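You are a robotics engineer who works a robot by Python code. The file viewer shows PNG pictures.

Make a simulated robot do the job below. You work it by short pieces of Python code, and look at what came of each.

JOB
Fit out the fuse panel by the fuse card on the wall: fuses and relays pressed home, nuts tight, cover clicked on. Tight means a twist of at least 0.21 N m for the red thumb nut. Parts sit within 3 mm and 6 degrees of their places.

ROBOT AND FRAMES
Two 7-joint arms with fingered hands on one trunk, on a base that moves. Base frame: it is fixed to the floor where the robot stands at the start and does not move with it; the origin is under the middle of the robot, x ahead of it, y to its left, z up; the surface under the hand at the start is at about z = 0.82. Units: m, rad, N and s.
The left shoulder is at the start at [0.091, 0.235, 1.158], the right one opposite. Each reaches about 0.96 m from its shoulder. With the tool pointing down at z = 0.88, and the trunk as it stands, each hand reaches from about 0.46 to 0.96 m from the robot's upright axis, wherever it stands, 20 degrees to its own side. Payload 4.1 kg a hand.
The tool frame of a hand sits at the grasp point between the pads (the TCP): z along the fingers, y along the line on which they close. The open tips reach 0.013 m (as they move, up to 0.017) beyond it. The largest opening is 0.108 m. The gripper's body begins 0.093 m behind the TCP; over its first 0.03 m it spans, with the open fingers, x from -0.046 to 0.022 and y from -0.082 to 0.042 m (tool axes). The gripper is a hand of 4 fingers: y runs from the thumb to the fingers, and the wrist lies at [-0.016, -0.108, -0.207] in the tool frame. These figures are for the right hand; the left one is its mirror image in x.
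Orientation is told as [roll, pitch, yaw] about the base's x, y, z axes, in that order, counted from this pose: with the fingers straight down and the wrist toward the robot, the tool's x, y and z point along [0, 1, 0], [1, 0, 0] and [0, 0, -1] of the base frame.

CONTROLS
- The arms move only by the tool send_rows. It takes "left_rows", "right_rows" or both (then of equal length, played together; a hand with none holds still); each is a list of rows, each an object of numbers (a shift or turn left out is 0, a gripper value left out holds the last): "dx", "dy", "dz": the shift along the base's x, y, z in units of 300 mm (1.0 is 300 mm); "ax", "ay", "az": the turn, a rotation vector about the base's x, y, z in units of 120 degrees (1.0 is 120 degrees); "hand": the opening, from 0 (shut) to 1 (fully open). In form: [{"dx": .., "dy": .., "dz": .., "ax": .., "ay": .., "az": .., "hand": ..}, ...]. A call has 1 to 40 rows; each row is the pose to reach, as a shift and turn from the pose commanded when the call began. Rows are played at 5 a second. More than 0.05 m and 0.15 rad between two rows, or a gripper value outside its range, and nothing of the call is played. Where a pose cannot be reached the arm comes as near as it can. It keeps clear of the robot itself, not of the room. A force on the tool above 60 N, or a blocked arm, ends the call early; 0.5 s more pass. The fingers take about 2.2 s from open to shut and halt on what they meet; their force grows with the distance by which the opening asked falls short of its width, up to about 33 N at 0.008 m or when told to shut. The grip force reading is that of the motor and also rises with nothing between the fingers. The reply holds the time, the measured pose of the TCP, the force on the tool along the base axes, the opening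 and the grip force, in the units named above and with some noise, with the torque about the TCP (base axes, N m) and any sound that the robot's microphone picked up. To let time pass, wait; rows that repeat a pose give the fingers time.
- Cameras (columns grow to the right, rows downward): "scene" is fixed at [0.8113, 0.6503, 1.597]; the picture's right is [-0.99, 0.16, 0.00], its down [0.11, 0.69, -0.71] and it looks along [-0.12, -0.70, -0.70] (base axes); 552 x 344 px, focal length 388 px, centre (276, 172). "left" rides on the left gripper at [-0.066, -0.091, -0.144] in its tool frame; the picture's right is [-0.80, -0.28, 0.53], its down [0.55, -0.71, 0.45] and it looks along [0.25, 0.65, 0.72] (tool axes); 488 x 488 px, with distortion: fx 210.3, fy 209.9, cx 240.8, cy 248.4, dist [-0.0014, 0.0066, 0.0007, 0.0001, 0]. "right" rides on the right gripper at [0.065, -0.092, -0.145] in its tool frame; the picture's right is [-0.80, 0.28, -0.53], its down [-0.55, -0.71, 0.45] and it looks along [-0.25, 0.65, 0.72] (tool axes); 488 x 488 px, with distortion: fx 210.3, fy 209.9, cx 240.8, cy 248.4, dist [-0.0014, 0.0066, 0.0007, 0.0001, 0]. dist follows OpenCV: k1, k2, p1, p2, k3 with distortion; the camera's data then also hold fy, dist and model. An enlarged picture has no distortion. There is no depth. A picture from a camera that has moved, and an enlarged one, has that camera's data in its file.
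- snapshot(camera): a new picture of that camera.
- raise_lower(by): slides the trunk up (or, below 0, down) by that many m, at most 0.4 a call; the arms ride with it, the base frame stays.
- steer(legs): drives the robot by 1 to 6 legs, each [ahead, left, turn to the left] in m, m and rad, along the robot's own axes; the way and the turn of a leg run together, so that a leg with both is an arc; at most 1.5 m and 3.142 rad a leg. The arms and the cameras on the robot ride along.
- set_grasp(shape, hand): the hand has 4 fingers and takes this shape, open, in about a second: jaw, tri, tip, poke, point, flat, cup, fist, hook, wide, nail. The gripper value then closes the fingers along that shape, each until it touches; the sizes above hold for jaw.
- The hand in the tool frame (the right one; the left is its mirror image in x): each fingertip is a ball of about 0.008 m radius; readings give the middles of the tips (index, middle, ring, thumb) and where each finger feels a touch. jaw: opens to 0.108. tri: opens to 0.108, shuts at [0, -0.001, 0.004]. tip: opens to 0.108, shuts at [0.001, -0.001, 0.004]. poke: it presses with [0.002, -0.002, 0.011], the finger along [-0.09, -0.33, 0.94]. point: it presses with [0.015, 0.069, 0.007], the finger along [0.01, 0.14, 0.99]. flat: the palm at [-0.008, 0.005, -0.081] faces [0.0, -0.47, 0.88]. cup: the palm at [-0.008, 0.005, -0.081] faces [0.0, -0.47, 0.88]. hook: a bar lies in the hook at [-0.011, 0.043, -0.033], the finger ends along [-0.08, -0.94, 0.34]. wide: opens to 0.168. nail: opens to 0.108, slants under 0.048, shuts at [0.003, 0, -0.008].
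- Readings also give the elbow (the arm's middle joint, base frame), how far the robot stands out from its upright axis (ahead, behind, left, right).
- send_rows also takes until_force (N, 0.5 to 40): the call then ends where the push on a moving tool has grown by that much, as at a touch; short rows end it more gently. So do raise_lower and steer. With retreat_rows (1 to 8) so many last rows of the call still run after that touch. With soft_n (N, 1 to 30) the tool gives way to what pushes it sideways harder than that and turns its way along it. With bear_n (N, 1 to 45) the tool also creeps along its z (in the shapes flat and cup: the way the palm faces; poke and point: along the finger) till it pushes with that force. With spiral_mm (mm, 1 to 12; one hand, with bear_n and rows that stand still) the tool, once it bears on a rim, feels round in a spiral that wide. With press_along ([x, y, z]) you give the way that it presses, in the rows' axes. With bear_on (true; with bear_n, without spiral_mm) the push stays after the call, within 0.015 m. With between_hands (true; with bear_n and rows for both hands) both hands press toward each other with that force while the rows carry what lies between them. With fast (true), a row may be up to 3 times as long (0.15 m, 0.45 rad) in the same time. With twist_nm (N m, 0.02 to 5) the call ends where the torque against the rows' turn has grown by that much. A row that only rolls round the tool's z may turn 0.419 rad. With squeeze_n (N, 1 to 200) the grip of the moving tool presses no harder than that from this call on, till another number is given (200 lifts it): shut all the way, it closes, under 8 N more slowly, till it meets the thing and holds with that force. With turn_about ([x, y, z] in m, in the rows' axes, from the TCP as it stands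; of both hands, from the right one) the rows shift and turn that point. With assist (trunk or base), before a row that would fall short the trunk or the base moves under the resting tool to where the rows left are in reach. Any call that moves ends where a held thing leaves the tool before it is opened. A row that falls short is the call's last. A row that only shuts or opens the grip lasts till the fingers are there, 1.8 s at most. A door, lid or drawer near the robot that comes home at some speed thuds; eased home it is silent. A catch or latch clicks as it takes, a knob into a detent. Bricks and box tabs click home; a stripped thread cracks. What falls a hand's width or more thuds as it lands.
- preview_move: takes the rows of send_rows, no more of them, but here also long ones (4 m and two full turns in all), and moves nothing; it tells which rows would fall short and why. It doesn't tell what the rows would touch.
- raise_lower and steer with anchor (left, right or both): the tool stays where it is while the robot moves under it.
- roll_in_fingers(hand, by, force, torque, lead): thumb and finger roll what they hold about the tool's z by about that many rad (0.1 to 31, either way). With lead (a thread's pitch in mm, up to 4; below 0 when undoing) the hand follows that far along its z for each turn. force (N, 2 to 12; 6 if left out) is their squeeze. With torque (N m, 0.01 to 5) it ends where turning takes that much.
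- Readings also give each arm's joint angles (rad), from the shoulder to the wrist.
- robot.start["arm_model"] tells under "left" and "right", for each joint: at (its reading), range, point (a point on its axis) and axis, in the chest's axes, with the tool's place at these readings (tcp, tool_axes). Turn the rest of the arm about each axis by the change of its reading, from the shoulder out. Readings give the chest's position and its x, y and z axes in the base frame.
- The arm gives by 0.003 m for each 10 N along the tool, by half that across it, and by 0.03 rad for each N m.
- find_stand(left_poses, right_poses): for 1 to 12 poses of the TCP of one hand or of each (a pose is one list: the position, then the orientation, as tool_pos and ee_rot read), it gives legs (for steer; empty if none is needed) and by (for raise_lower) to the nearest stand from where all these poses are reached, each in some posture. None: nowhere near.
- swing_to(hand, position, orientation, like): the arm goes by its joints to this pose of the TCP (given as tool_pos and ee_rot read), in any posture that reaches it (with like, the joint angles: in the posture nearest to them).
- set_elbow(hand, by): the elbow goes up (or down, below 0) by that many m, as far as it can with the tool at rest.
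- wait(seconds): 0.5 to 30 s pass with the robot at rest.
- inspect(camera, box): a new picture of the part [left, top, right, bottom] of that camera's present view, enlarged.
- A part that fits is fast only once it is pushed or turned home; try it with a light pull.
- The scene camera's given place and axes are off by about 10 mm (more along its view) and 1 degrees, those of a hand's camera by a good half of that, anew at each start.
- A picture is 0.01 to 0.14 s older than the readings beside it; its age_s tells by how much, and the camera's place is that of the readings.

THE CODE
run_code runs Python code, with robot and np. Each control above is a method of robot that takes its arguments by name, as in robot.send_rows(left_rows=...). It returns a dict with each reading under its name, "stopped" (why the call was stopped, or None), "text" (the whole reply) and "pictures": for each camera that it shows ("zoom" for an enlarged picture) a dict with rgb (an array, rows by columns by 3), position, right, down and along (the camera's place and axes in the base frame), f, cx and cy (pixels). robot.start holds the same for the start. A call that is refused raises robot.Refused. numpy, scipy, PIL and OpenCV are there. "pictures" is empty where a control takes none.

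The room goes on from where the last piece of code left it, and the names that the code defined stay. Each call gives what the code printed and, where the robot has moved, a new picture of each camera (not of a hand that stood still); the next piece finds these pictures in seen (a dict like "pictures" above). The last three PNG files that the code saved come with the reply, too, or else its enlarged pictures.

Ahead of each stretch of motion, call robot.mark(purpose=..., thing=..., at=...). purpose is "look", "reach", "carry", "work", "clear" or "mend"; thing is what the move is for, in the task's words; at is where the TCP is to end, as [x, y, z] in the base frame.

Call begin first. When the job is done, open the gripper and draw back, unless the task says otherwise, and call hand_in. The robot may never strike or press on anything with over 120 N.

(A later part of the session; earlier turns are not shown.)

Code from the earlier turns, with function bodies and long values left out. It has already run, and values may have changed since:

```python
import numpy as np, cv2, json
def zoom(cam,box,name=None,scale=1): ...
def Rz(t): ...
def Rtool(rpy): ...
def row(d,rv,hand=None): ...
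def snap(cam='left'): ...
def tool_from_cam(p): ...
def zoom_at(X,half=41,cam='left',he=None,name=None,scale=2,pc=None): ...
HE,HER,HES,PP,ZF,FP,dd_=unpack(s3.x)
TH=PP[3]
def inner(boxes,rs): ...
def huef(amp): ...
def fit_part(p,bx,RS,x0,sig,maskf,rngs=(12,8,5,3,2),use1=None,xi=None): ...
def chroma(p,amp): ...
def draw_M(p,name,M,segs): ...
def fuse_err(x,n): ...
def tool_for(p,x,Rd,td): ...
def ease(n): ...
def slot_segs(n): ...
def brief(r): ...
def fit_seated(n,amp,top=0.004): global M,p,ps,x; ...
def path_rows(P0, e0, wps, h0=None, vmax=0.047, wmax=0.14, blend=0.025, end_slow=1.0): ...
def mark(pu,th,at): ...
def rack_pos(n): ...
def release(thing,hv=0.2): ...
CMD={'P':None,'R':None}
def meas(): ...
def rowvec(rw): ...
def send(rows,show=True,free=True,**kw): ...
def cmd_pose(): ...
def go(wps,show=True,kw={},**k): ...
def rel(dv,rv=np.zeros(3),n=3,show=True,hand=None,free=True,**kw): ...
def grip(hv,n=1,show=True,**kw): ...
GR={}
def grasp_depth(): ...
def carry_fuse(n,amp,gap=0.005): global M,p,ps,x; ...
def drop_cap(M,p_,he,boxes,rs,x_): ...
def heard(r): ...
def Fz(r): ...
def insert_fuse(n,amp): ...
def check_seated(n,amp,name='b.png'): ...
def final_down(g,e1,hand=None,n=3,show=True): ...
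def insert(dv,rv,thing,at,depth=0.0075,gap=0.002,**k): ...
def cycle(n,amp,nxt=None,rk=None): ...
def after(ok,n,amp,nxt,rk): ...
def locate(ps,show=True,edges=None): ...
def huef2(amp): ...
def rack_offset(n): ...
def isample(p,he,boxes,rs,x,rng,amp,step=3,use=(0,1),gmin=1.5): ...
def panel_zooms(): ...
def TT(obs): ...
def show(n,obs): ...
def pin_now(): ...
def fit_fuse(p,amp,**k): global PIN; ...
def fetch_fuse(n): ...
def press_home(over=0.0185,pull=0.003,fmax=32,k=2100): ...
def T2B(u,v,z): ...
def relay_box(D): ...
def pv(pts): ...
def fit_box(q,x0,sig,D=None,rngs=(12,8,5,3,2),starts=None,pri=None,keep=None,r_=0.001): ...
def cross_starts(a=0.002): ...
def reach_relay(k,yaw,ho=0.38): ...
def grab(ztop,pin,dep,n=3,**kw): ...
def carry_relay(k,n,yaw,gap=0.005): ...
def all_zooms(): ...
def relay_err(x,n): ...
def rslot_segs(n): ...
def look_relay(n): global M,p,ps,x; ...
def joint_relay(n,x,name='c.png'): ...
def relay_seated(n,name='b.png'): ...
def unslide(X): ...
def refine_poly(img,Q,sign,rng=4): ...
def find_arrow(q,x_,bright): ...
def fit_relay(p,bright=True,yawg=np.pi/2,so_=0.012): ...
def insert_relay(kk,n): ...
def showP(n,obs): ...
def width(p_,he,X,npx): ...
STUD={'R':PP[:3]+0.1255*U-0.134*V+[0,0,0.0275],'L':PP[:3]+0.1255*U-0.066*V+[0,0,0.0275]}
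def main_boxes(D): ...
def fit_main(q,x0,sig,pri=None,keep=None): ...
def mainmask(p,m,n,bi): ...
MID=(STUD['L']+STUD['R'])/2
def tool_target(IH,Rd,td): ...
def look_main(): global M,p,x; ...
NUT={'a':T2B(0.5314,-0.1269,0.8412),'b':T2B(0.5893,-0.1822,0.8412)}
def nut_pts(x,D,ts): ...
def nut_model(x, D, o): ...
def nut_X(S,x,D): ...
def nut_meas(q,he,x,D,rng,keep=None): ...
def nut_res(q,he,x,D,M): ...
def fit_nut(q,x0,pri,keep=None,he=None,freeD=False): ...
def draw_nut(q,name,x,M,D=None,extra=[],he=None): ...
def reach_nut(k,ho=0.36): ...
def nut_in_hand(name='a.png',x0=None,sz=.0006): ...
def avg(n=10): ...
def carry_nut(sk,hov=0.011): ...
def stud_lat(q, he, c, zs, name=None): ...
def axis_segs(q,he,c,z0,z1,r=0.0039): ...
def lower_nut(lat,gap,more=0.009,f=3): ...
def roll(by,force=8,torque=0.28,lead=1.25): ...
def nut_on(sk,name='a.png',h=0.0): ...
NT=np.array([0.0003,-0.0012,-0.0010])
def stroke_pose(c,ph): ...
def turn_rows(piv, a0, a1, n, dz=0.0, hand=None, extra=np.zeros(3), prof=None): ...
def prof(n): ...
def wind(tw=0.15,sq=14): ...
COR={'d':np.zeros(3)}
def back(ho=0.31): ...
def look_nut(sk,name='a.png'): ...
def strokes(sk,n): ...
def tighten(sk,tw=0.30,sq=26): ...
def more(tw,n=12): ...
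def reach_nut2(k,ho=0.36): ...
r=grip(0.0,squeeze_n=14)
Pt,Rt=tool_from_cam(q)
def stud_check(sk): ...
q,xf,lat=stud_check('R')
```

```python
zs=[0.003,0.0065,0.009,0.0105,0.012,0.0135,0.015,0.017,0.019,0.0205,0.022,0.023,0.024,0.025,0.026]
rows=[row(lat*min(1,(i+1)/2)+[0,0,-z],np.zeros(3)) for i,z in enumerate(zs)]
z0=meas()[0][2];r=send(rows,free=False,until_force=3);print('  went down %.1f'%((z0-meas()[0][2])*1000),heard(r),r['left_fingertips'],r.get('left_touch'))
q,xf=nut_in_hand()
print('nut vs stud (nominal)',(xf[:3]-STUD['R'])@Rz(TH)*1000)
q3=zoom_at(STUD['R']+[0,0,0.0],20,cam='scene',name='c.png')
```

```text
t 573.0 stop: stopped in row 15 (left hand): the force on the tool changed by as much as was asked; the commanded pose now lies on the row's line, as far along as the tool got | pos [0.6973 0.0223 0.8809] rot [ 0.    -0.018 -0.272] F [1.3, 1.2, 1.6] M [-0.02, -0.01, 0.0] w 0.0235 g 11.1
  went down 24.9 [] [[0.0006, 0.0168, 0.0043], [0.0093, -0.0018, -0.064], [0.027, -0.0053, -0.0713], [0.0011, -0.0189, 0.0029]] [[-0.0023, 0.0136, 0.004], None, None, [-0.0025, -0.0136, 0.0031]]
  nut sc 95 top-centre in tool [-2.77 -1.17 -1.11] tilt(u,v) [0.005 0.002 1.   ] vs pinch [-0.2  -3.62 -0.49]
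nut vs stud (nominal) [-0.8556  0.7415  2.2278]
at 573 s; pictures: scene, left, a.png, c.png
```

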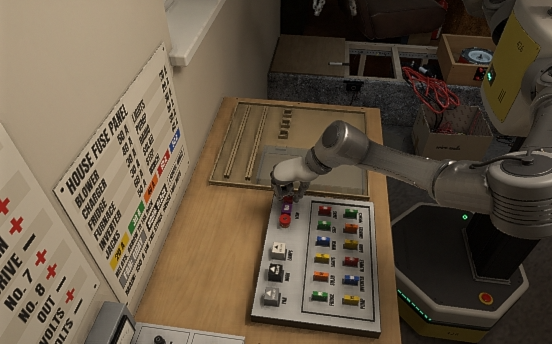

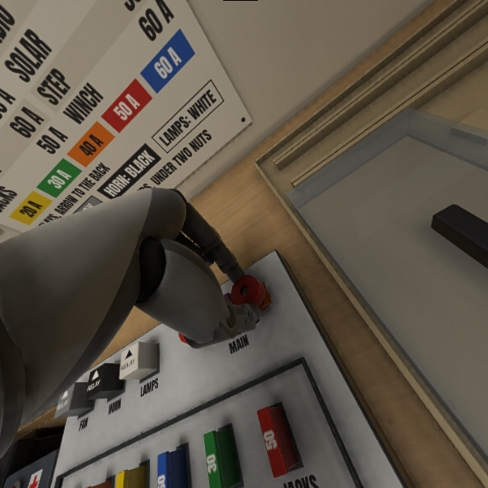

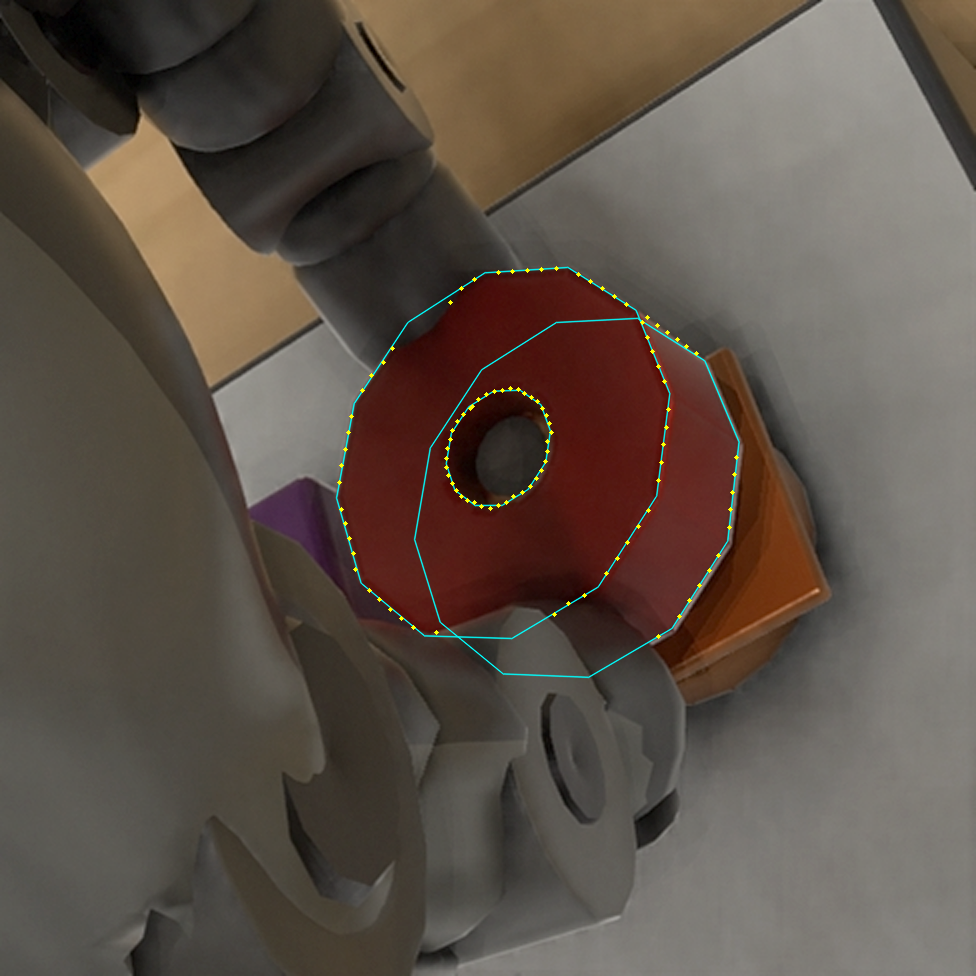

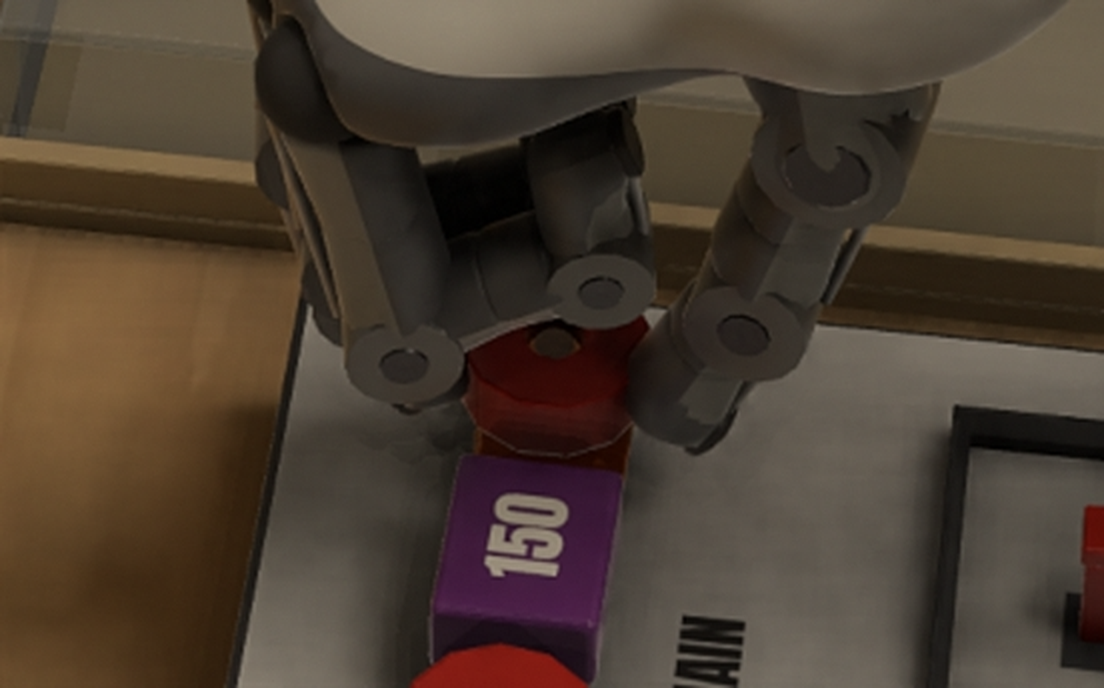

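```python
A0,A1=np.radians(35),np.radians(-31)
def wind(tw=0.15,sq=14):
    ph=cmd_pose()[1][2]-TH;piv=CMD['R']@(NT*[1,1,0])
    rows=[dict(hand=0.0)]+turn_rows(piv,ph,A1,9,dz=-0.00125*(ph-A1)/(2*np.pi),hand=0.0,prof=prof(9))
    r=send(rows,free=False,twist_nm=tw,squeeze_n=sq);return r
def back(ho=0.31):
    ph=cmd_pose()[1][2]-TH;piv=CMD['R']@(NT*[1,1,0]);n=max(4,int(np.ceil((A0-ph)/0.146))+1)
    rows=[dict(hand=ho)]+turn_rows(piv,ph,A0,n,hand=ho,extra=COR['d'],prof=prof(n));COR['d']=np.zeros(3)
    return send(rows,show=False,free=False)
P,e=cmd_pose();mark('work','red thumb nut',P+[0,0,-0.0052])
Pq,Rq=tool_from_cam(q);nt=(xf[:3]-Pq)@Rq
ph=e[2]-TH
r=send(turn_rows(CMD['R']@(nt*[1,1,0]),ph,np.radians(-21),4,dz=-0.0003,hand=0.0,prof=prof(4)),free=False,twist_nm=0.15)
# centre the hand on the nut while turning back about the nut's own axis
ph=cmd_pose()[1][2]-TH;Rn=Rz(A0-ph);piv=CMD['R']@(NT*[1,1,0]);c=CMD['R']@nt
COR['d']=c-CMD['R']@NT
rr=back(0.34);q,xf,sc,err=look_nut('R');COR['d']=0.5*err
print(rr['left_ft_force'],rr['left_ee_rot'])
```

```text
t 574.3 stop: None | pos [0.6972 0.0234 0.8811] rot [-0.004 -0.016 -0.639] F [1.6, 1.2, 1.5] M [-0.02, 0.03, 0.02] w 0.0237 g 9.3
  nut sc 103 in tool [-0.24 -1.   -1.86] h 1.81 ang 9.3 w 0.0367 None
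[-0.8, 0.6, 0.0] [-0.005, -0.017, 0.335]
at 577 s; pictures: scene, left, a.png
```

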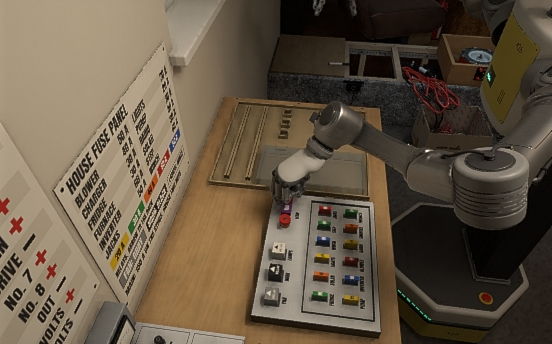

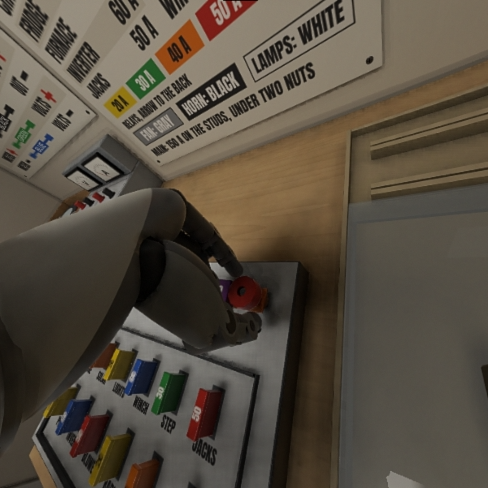

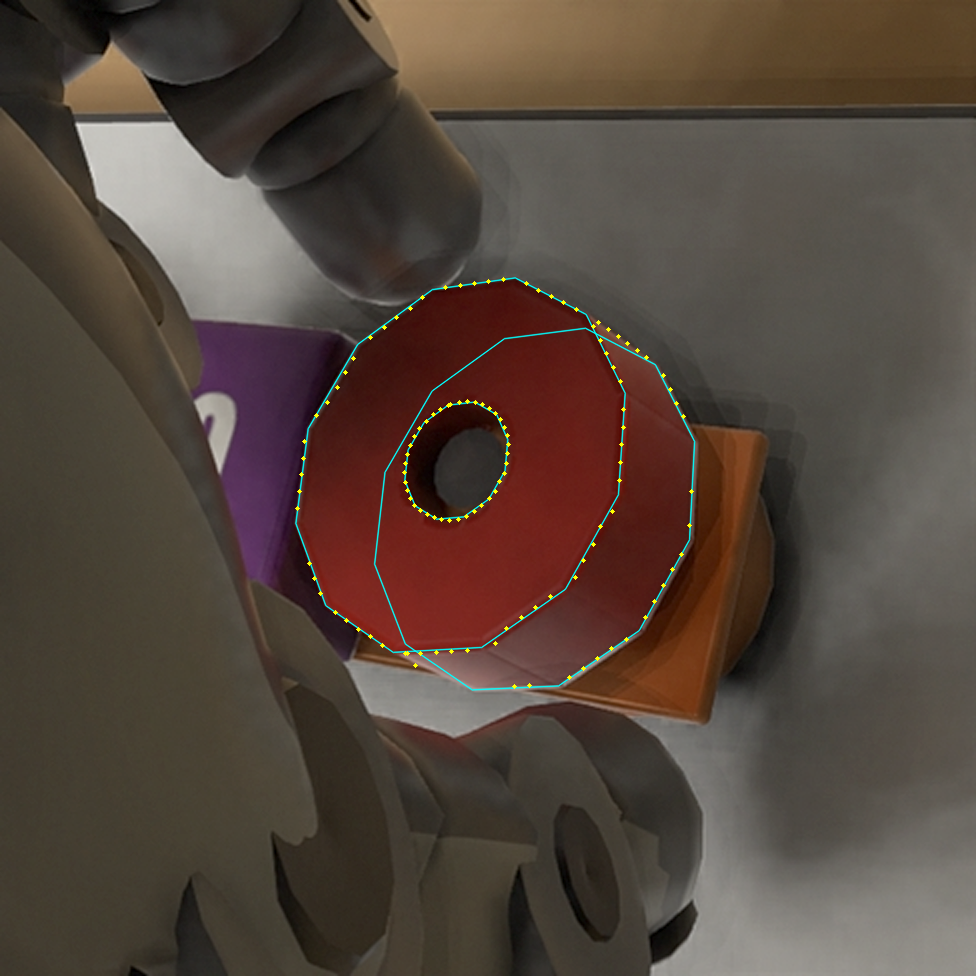

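```python
CV=dict(a0=snap())
CV['rimA']=zoom('left',[150,330,280,460])
r=wind()
CV['a1']=snap()
r=strokes('R',9)
q,xf=nut_on('R',h=0.0,name='b.png')
q3=zoom_at(STUD['R']+[0,0,-0.005],20,cam='scene',name='c.png')
```

```text
t 580.3 stop: None | pos [0.6967 0.0194 0.8803] rot [ 0.001 -0.025 -0.818] F [4.5, 1.5, -0.2] M [0.0, 0.0, 0.02] w 0.0206 g 14.4
  nut sc 104 in tool [ 0.18 -0.95 -0.62] h 2.89 ang 0.9 w 0.0338 None
t 586.6 stop: None | pos [0.6947 0.0184 0.8804] rot [-0.004 -0.021 -0.818] F [1.7, 3.6, 0.1] M [0.0, -0.02, 0.04] w 0.0222 g 13.9
  nut sc 103 in tool [ 0.72 -0.71 -1.71] h 1.64 ang 28.6 w 0.0341 None
t 593.0 stop: None | pos [0.6944 0.0201 0.8797] rot [-0.004 -0.019 -0.816] F [-0.3, 1.6, 0.2] M [0.01, 0.02, 0.05] w 0.0228 g 14.1
  nut sc 103 in tool [ 0.97 -2.1  -1.88] h 1.60 ang 18.1 w 0.0344 None
t 599.6 stop: None | pos [0.6952 0.0188 0.8795] rot [-0.004 -0.02  -0.82 ] F [0.5, 0.1, -1.5] M [0.0, 0.05, 0.03] w 0.0206 g 14.0
  nut sc 98 in tool [ 0.49 -1.33 -1.96] h 1.74 ang 16.0 w 0.0337 None
t 605.9 stop: None | pos [0.6956 0.0192 0.8771] rot [-0.002 -0.02  -0.815] F [1.4, 2.4, 0.3] M [-0.05, 0.02, 0.06] w 0.0227 g 13.6
  nut sc 99 in tool [ 0.31 -0.89 -1.65] h 1.28 ang 6.9 w 0.0344 None
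t 612.1 stop: None | pos [0.6946 0.0202 0.881 ] rot [ 0.001 -0.021 -0.814] F [1.1, 1.2, -0.5] M [-0.01, -0.04, 0.03] w 0.0211 g 14.5
  nut sc 103 in tool [-0.01 -0.97 -1.95] h -0.06 ang 2.8 w 0.0342 None
t 618.7 stop: None | pos [0.6946 0.0191 0.8786] rot [-0.005 -0.022 -0.82 ] F [3.1, 0.3, -0.7] M [0.0, -0.06, 0.03] w 0.0217 g 14.3
  nut sc 97 in tool [ 0.08 -1.98 -1.3 ] h 0.26 ang 9.3 w 0.0348 None
t 625.1 stop: None | pos [0.6955 0.019  0.8783] rot [ 0.    -0.019 -0.814] F [1.2, 1.0, 0.2] M [0.01, -0.01, 0.02] w 0.0197 g 13.5
  nut sc 102 in tool [ 0.55 -0.62 -1.11] h 0.45 ang 0.9 w 0.0328 None
t 631.5 stop: None | pos [0.6951 0.0199 0.8787] rot [ 0.    -0.019 -0.818] F [2.1, 3.2, 0.6] M [0.03, 0.06, 0.05] w 0.0208 g 14.3
  nut sc 97 in tool [ 0.68 -1.47 -0.85] h 1.67 ang 28.8 w 0.0328 None
t 637.9 stop: None | pos [0.6948 0.019  0.8791] rot [-0.004 -0.019 -0.817] F [0.2, 2.5, 1.5] M [-0.01, -0.03, 0.0] w 0.022 g 14.1
  nut sc 97 in tool [ 0.24 -0.5  -0.18] tilt [-0.009 -0.005] vs stud [-0.15 -0.36 -1.31] ang 21.1
at 638 s; pictures: scene, left, a.png, b.png, c.png
```

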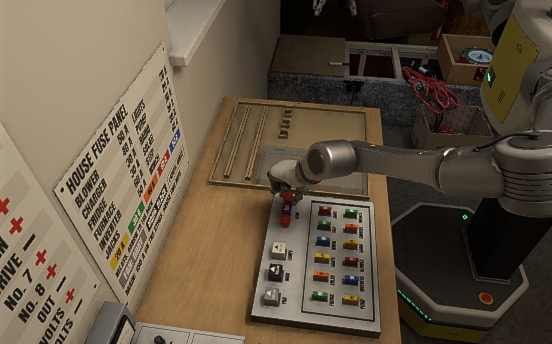

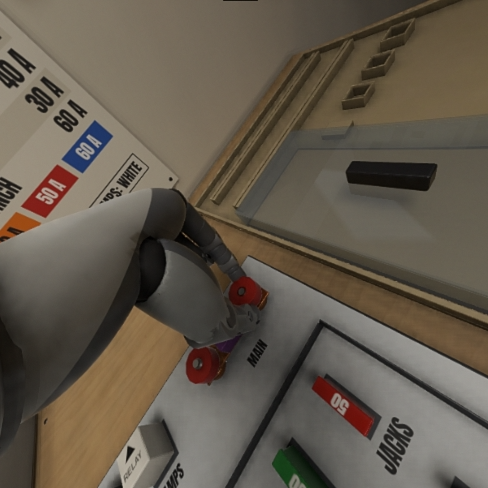

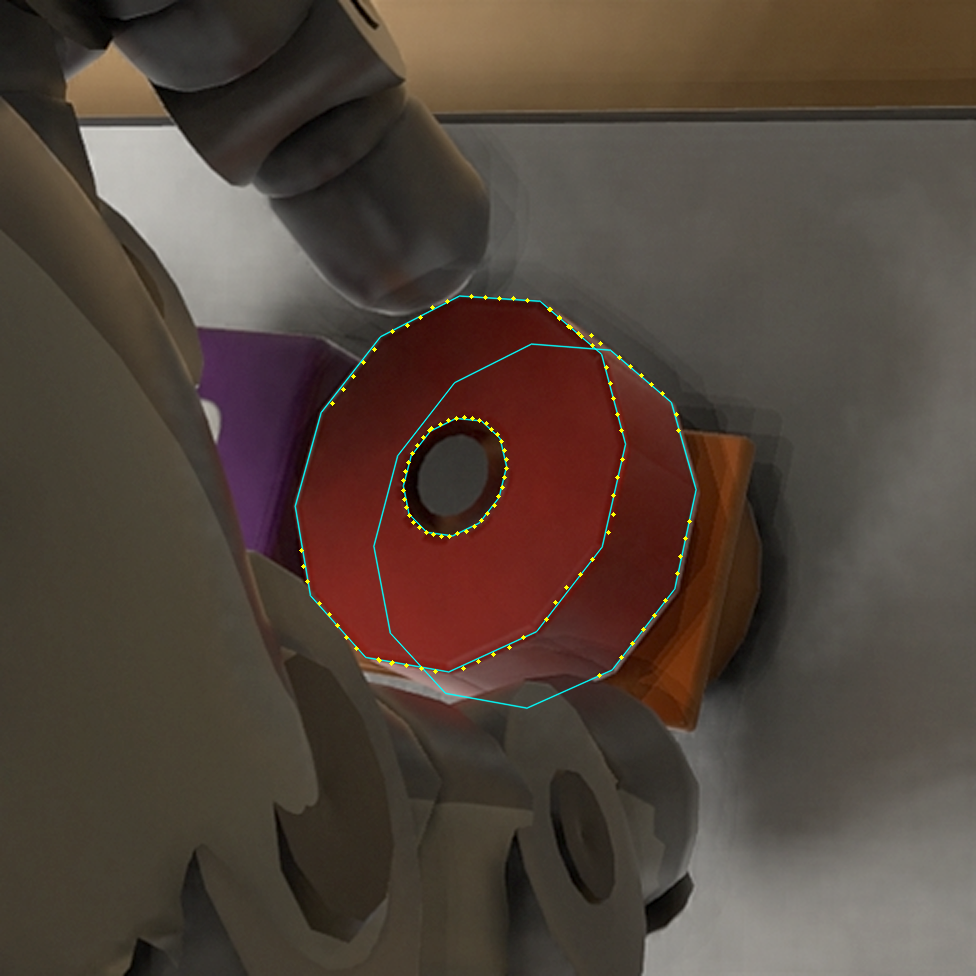

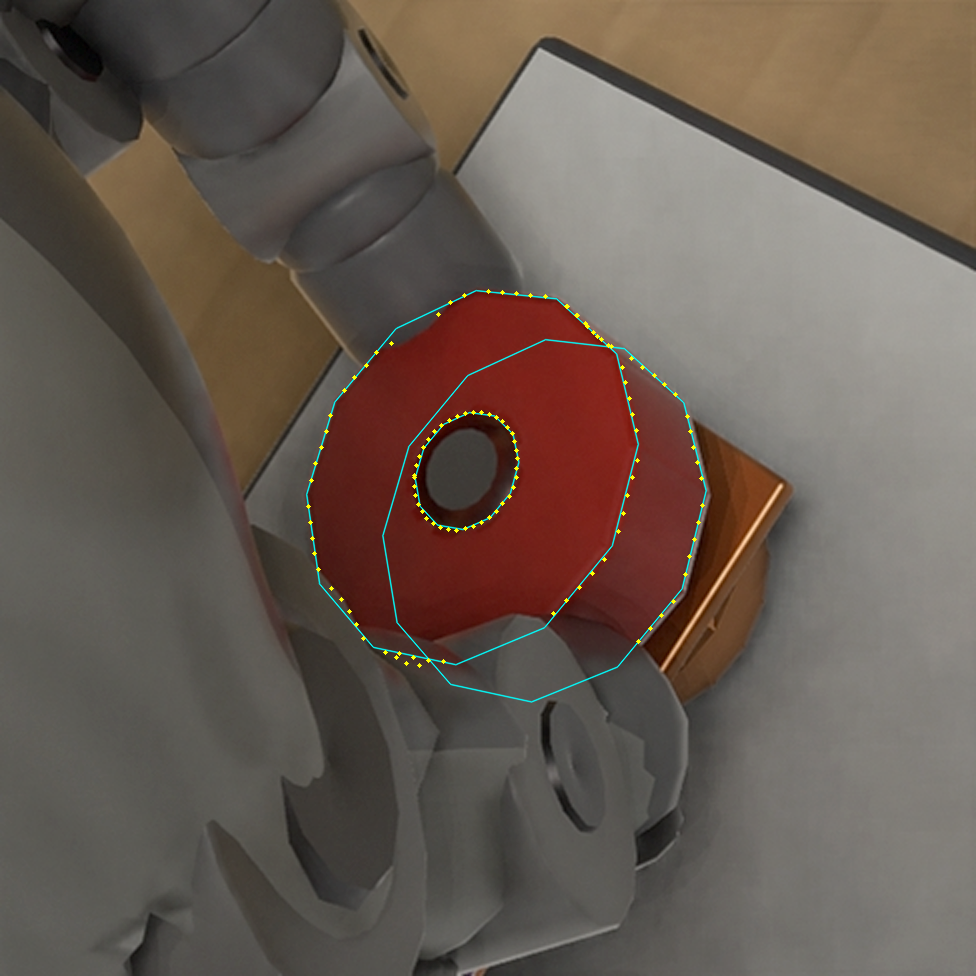

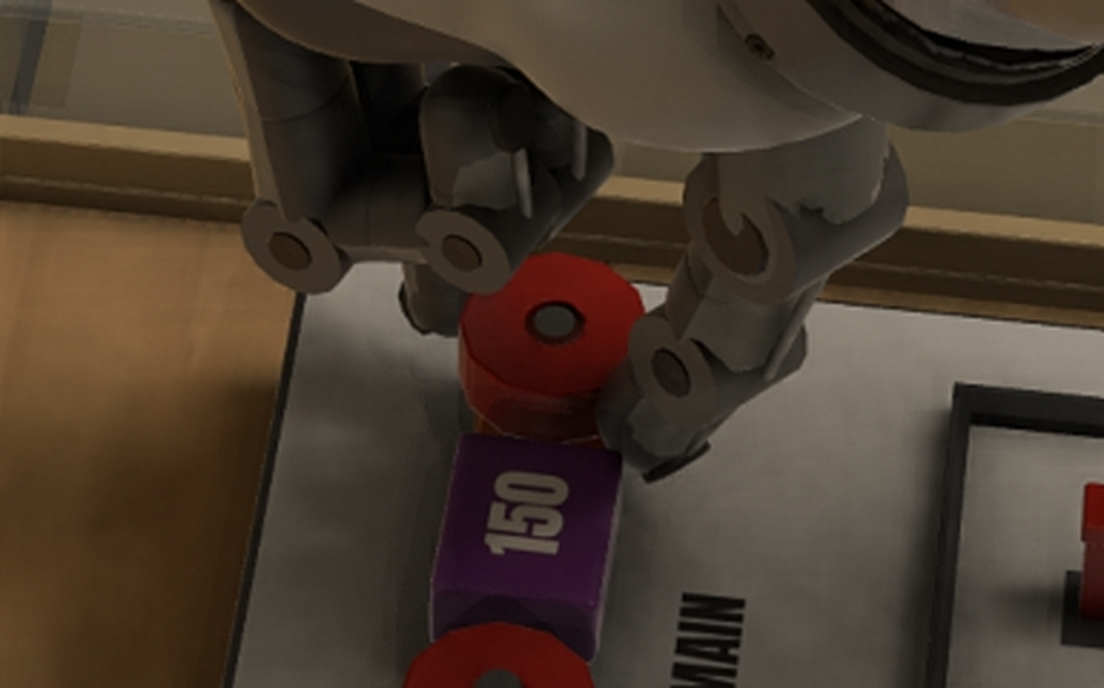

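```python
CV['a1']=snap();CV['h1']=zoom('left',[330,115,450,235]);CV['c1']=zoom('left',[225,110,365,250]);CV['r1']=zoom('left',[260,280,400,420])
r=strokes('R',12)
q,xf=nut_on('R',h=-0.002,name='b.png')
q3=zoom_at(STUD['R']+[0,0,-0.005],20,cam='scene',name='c.png')
```

```text
nut sc 101 in tool [ 0.42 -0.96 -1.61] h 0.22 ang 19.9 w 0.0336 None
t 644.4 stop: None | pos [0.6947 0.0202 0.8767] rot [-0.002 -0.023 -0.818] F [2.7, -0.7, -0.4] M [-0.06, -0.07, 0.05] w 0.0197 g 13.2
  nut sc 96 in tool [-0.65 -1.51 -2.03] h -0.24 ang 16.4 w 0.033 None
t 650.8 stop: None | pos [0.6955 0.0198 0.8781] rot [ 0.    -0.02  -0.815] F [3.1, 3.1, 0.4] M [0.03, -0.02, 0.09] w 0.0235 g 14.4
  nut sc 97 in tool [ 0.8  -1.33 -1.13] h 0.30 ang 12.8 w 0.0329 None
t 657.7 stop: None | pos [0.6954 0.0191 0.8764] rot [-0.001 -0.02  -0.814] F [2.2, 1.6, -1.0] M [0.02, 0.03, 0.01] w 0.0216 g 14.3
  nut sc 100 in tool [ 0.21 -1.2  -2.07] h -0.48 ang 5.9 w 0.0342 None
t 664.1 stop: None | pos [0.695  0.0186 0.8771] rot [-0.003 -0.02  -0.815] F [0.2, -2.1, -0.1] M [0.0, 0.0, -0.01] w 0.0229 g 6.6
  nut sc 94 in tool [ 0.38 -1.55 -1.04] h 0.45 ang 9.4 w 0.0325 None
t 670.4 stop: None | pos [0.6956 0.0197 0.8768] rot [-0.004 -0.018 -0.815] F [0.3, 0.4, 0.5] M [-0.03, 0.01, 0.02] w 0.0231 g 14.1
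  nut sc 98 in tool [ 0.59 -1.12 -1.63] h -0.82 ang 0.5 w 0.0347 None
t 677.1 stop: None | pos [0.6948 0.0199 0.8764] rot [-0.005 -0.02  -0.816] F [-2.1, 0.0, 0.5] M [-0.01, 0.01, 0.04] w 0.0241 g 14.3
  nut sc 95 in tool [ 0.16 -1.28 -2.37] h -0.62 ang 29.7 w 0.0356 None
t 683.7 stop: None | pos [0.6951 0.0199 0.8752] rot [-0.001 -0.017 -0.818] F [1.2, 0.2, 0.0] M [0.01, 0.0, 0.01] w 0.0239 g 14.0
  nut sc 98 in tool [-0.52 -1.08 -1.8 ] h -1.78 ang 18.4 w 0.0358 None
t 690.1 stop: None | pos [0.6953 0.0205 0.8767] rot [ 0.002 -0.022 -0.818] F [2.1, 2.3, -0.2] M [-0.01, 0.01, 0.05] w 0.0244 g 13.7
  nut sc 94 in tool [ 0.77 -1.6  -1.83] h -1.06 ang 15.8 w 0.0366 None
t 696.9 stop: None | pos [0.6956 0.0191 0.8767] rot [-0.005 -0.019 -0.815] F [0.1, 1.4, -0.2] M [0.01, 0.01, 0.05] w 0.0248 g 12.1
  nut sc 91 in tool [ 0.05 -1.34 -2.06] h -0.88 ang 10.9 w 0.0349 None
t 702.9 stop: None | pos [0.6953 0.0188 0.8766] rot [-0.002 -0.016 -0.819] F [-0.1, 0.2, -0.3] M [-0.01, -0.02, 0.04] w 0.0223 g 14.1
  nut sc 92 in tool [-0.49 -1.57 -1.18] h -0.22 ang 6.8 w 0.0348 None
t 709.1 stop: None | pos [0.6956 0.0196 0.8769] rot [-0.001 -0.018 -0.817] F [-0.3, 0.3, -0.1] M [0.01, 0.0, 0.05] w 0.0224 g 6.2
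  nut sc 83 in tool [ 1.79 -0.74 -0.97] h -2.48 ang 11.2 w 0.0331 None
t 715.5 stop: None | pos [0.6951 0.0182 0.8768] rot [-0.003 -0.016 -0.817] F [0.7, 2.4, 0.1] M [0.05, 0.01, 0.06] w 0.0235 g 13.9
  nut sc 75 in tool [ 1.46 -1.07 -0.09] tilt [ 0.    -0.011] vs stud [ 0.11  0.78 -2.9 ] ang 0.1
at 716 s; pictures: scene, a.png, b.png, c.png
```

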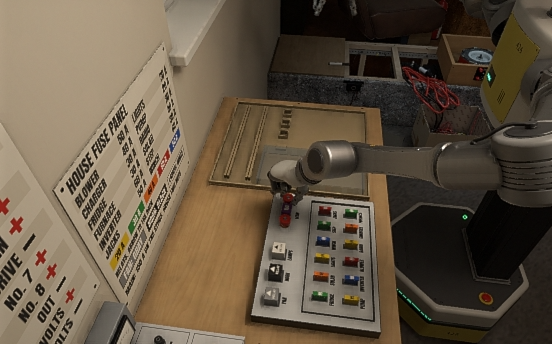

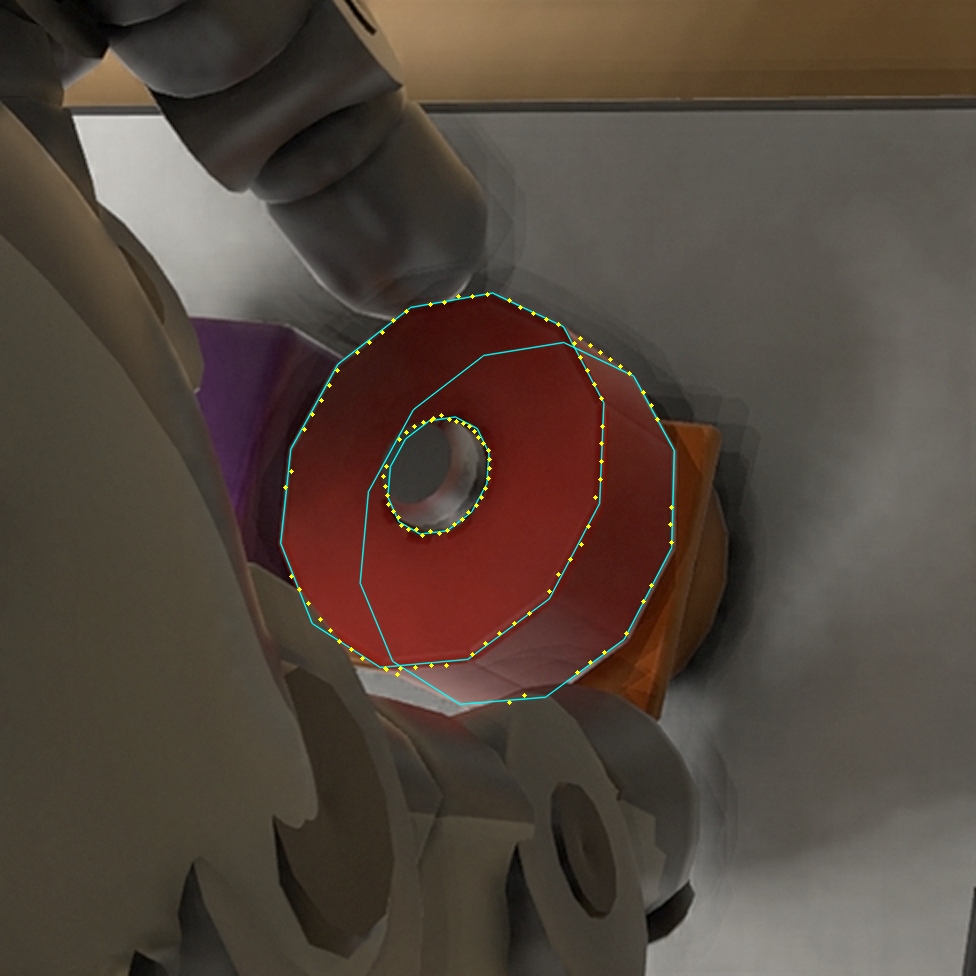

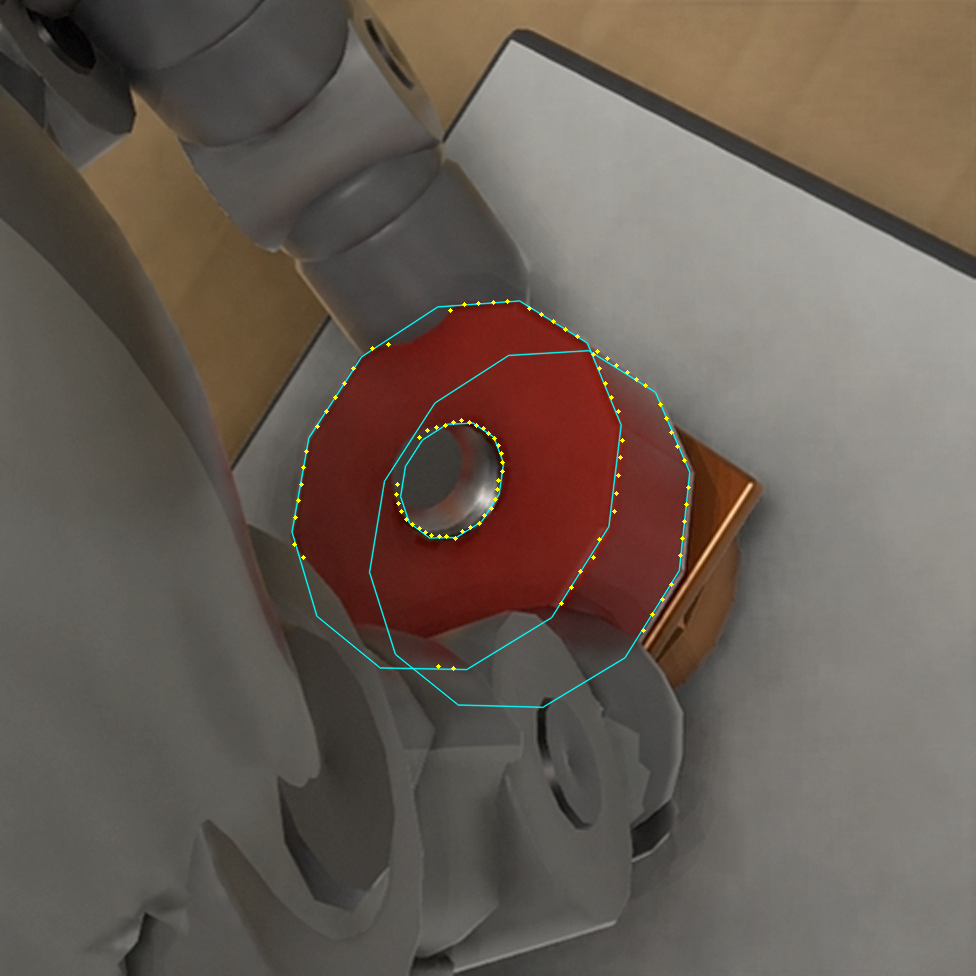

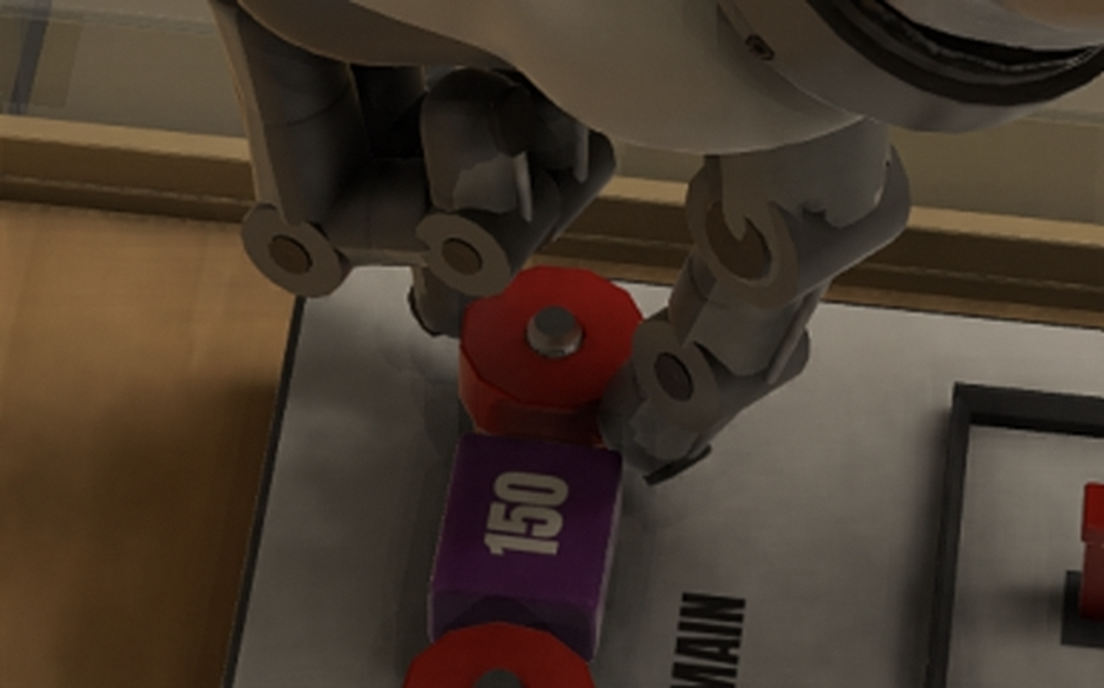

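```python
def firm(sk,target=0.31,sq=26):
    back();q,xf,sc,err=look_nut(sk);assert sc>65 and np.abs(err).max()<0.003;COR['d']=0.5*err
    ph=cmd_pose()[1][2]-TH;piv=CMD['R']@(NT*[1,1,0])
    m0=grip(0.0,squeeze_n=sq)['left_moment'][2]
    r=send(turn_rows(piv,ph,A1,16,dz=-0.0002,hand=0.0,prof=prof(16)),free=False,twist_nm=float(target-min(m0,0.03)))
    print('   turned deg %.1f'%np.degrees(ph+TH-r['left_ee_rot'][2]),'m0',m0,r.get('left_touch'),heard(r));return r
COR['d']+=[0,0,-0.0005]
for i in range(4):
    r=firm('R')
    if r['stopped'] or heard(r) or r['left_moment'][2]>0.26:break
q,xf=nut_on('R',h=-0.003,name='b.png')
q3=zoom_at(STUD['R']+[0,0,-0.005],20,cam='scene',name='c.png')
```

```text
nut sc 89 in tool [ 0.25 -1.36 -1.77] h -1.98 ang 1.1 w 0.0347 None
t 720.0 stop: None | pos [0.6951 0.0211 0.8747] rot [-0.002 -0.02   0.331] F [0.4, 0.7, 0.0] M [0.0, -0.06, 0.0] w 0.0232 g 25.7
t 724.1 stop: None | pos [0.6951 0.0202 0.8753] rot [-0.003 -0.018 -0.811] F [-1.0, 2.1, 0.1] M [0.0, -0.01, 0.23] w 0.02 g 26.2
   turned deg 65.9 m0 0.0 [[0.0003, 0.0112, 0.0039], None, None, [0.0018, -0.0135, 0.003]] []
  nut sc 88 in tool [ 0.18 -1.01 -2.47] h -2.15 ang 5.2 w 0.036 None
t 728.4 stop: None | pos [0.6945 0.022  0.8747] rot [-0.004 -0.016  0.334] F [0.1, 2.6, -0.6] M [-0.03, 0.0, -0.02] w 0.0264 g 26.1
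t 732.4 stop: stopped in row 10 (left hand): the torque grew by the amount asked; the commanded pose is now the measured one | pos [0.6953 0.0201 0.8747] rot [-0.002 -0.015 -0.321] F [-1.4, -0.1, 0.0] M [0.02, -0.03, 0.23] w 0.0229 g 26.0
   turned deg 37.8 m0 -0.02 [[-0.0002, 0.0122, 0.0037], None, None, [0.0015, -0.013, 0.0018]] []
  nut sc 74 in tool [ 0.98  0.11 -1.67] tilt [ 0.005 -0.001] vs stud [-0.39  0.55 -3.19] ang 25.9
at 732 s; pictures: scene, left, a.png, b.png, c.png
```

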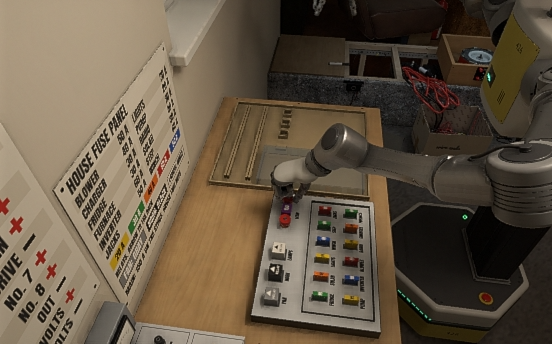

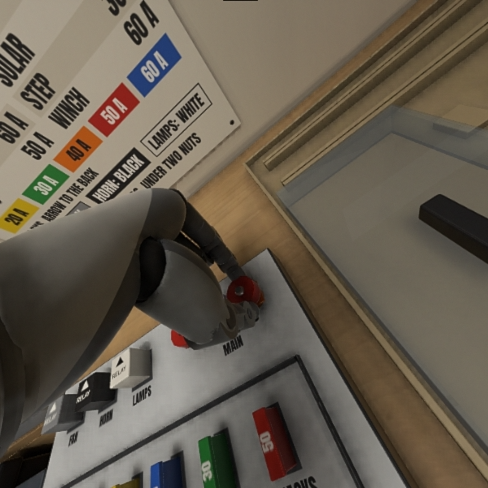

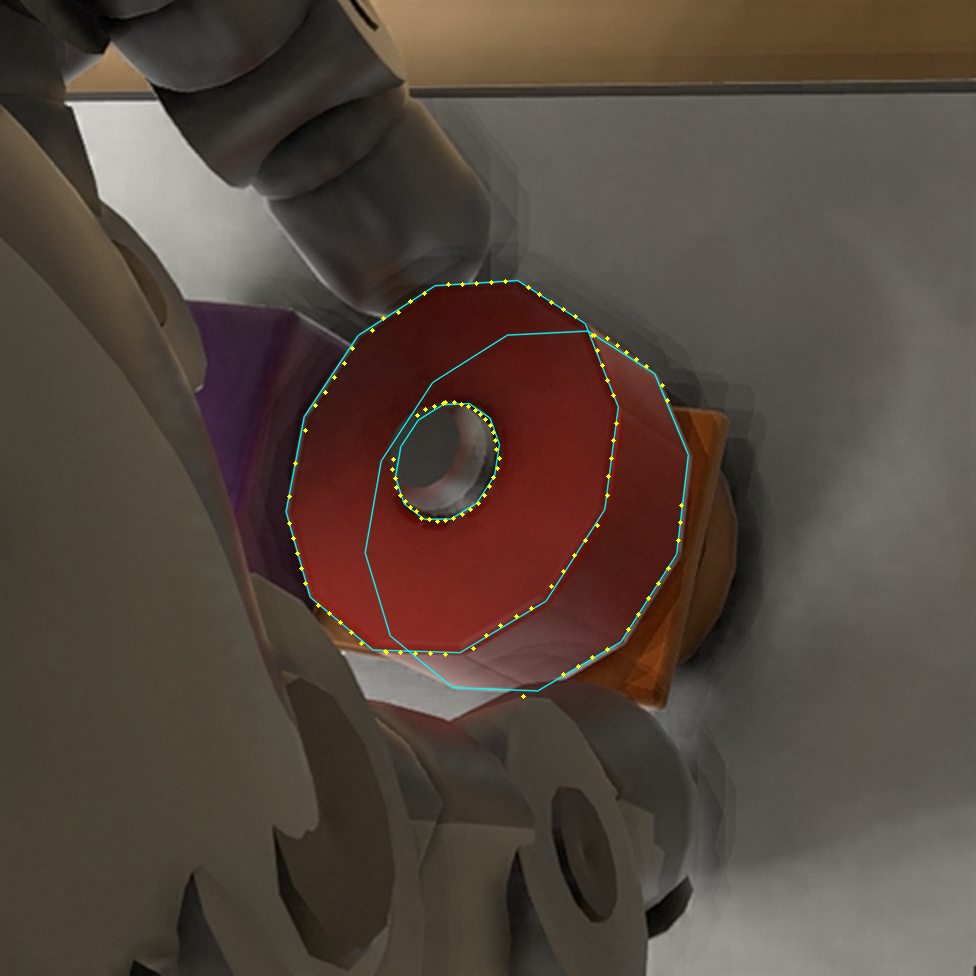

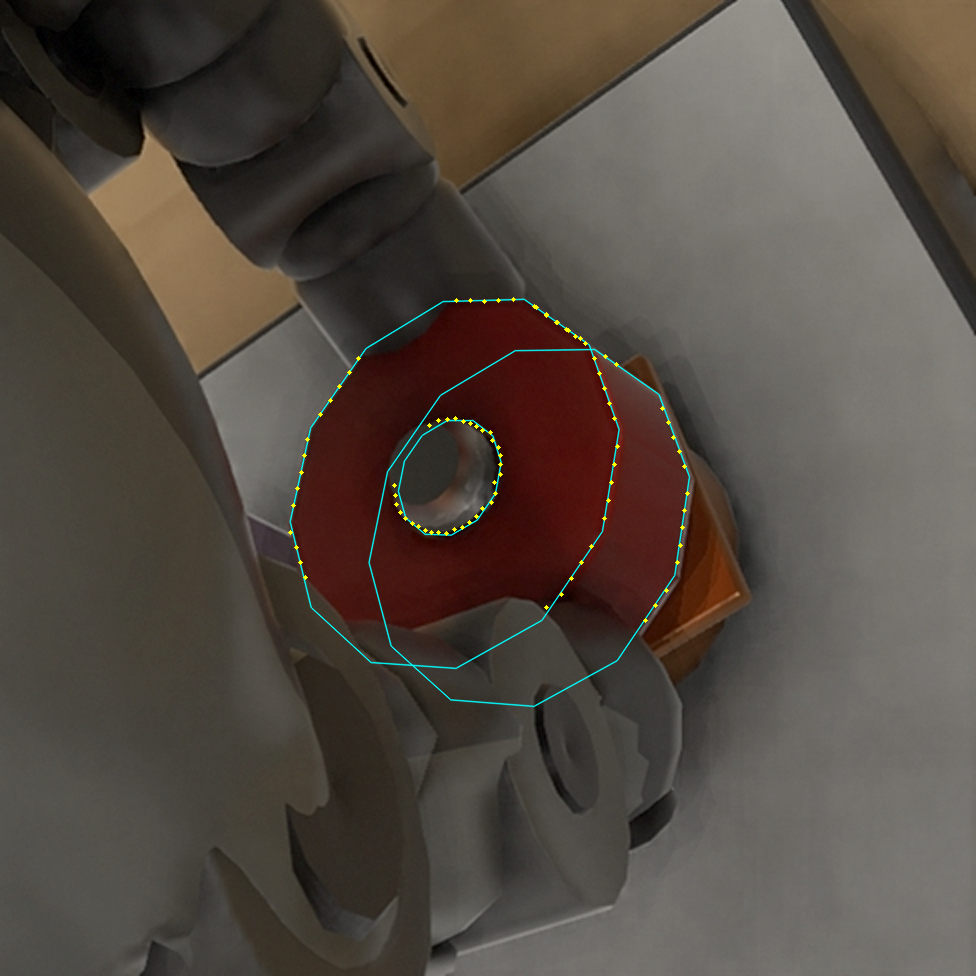

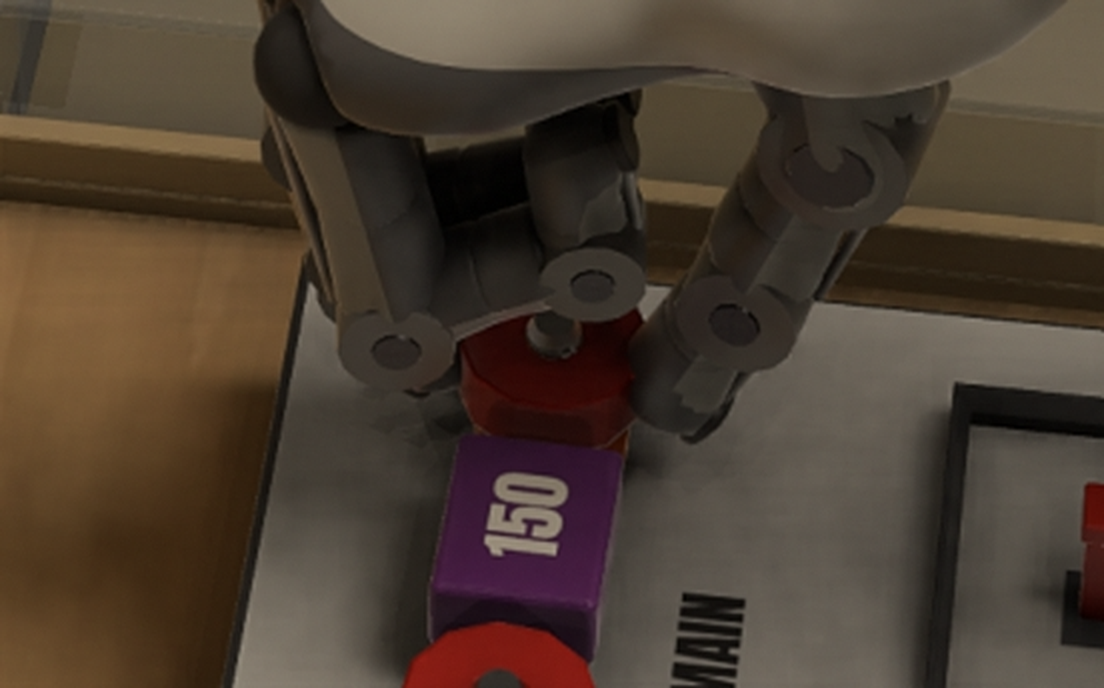

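```python
def more(tw,n=12):
    ph=cmd_pose()[1][2]-TH;piv=CMD['R']@(NT*[1,1,0])
    r=send(turn_rows(piv,ph,A1,n,dz=-0.0001,hand=0.0,prof=prof(n)),free=False,twist_nm=tw)
    print('   turned deg %.1f'%np.degrees(ph+TH-r['left_ee_rot'][2]),r.get('left_touch'),heard(r),r['left_fingertips']);return r
r=more(0.14)
q,xf=nut_on('R',h=-0.003,name='b.png')
```

```text
t 733.9 stop: stopped in row 5 (left hand): the torque grew by the amount asked; the commanded pose is now the measured one | pos [0.6952 0.0205 0.8748] rot [ 0.001 -0.017 -0.457] F [-0.6, -0.4, -0.1] M [0.01, -0.04, 0.32] w 0.0224 g 26.0
   turned deg 7.9 [[-0.001, 0.0139, 0.0039], None, None, [0.0008, -0.0134, 0.0018]] [] [[0.0011, 0.0177, 0.004], [0.0094, -0.0016, -0.0638], [0.0267, -0.0049, -0.0703], [-0.0001, -0.0182, 0.0019]]
  nut sc 72 in tool [ 0.48  0.03 -2.  ] tilt [ 0.007 -0.005] vs stud [-0.36  0.54 -2.99] ang 21.3
at 734 s; pictures: scene, left, b.png
```

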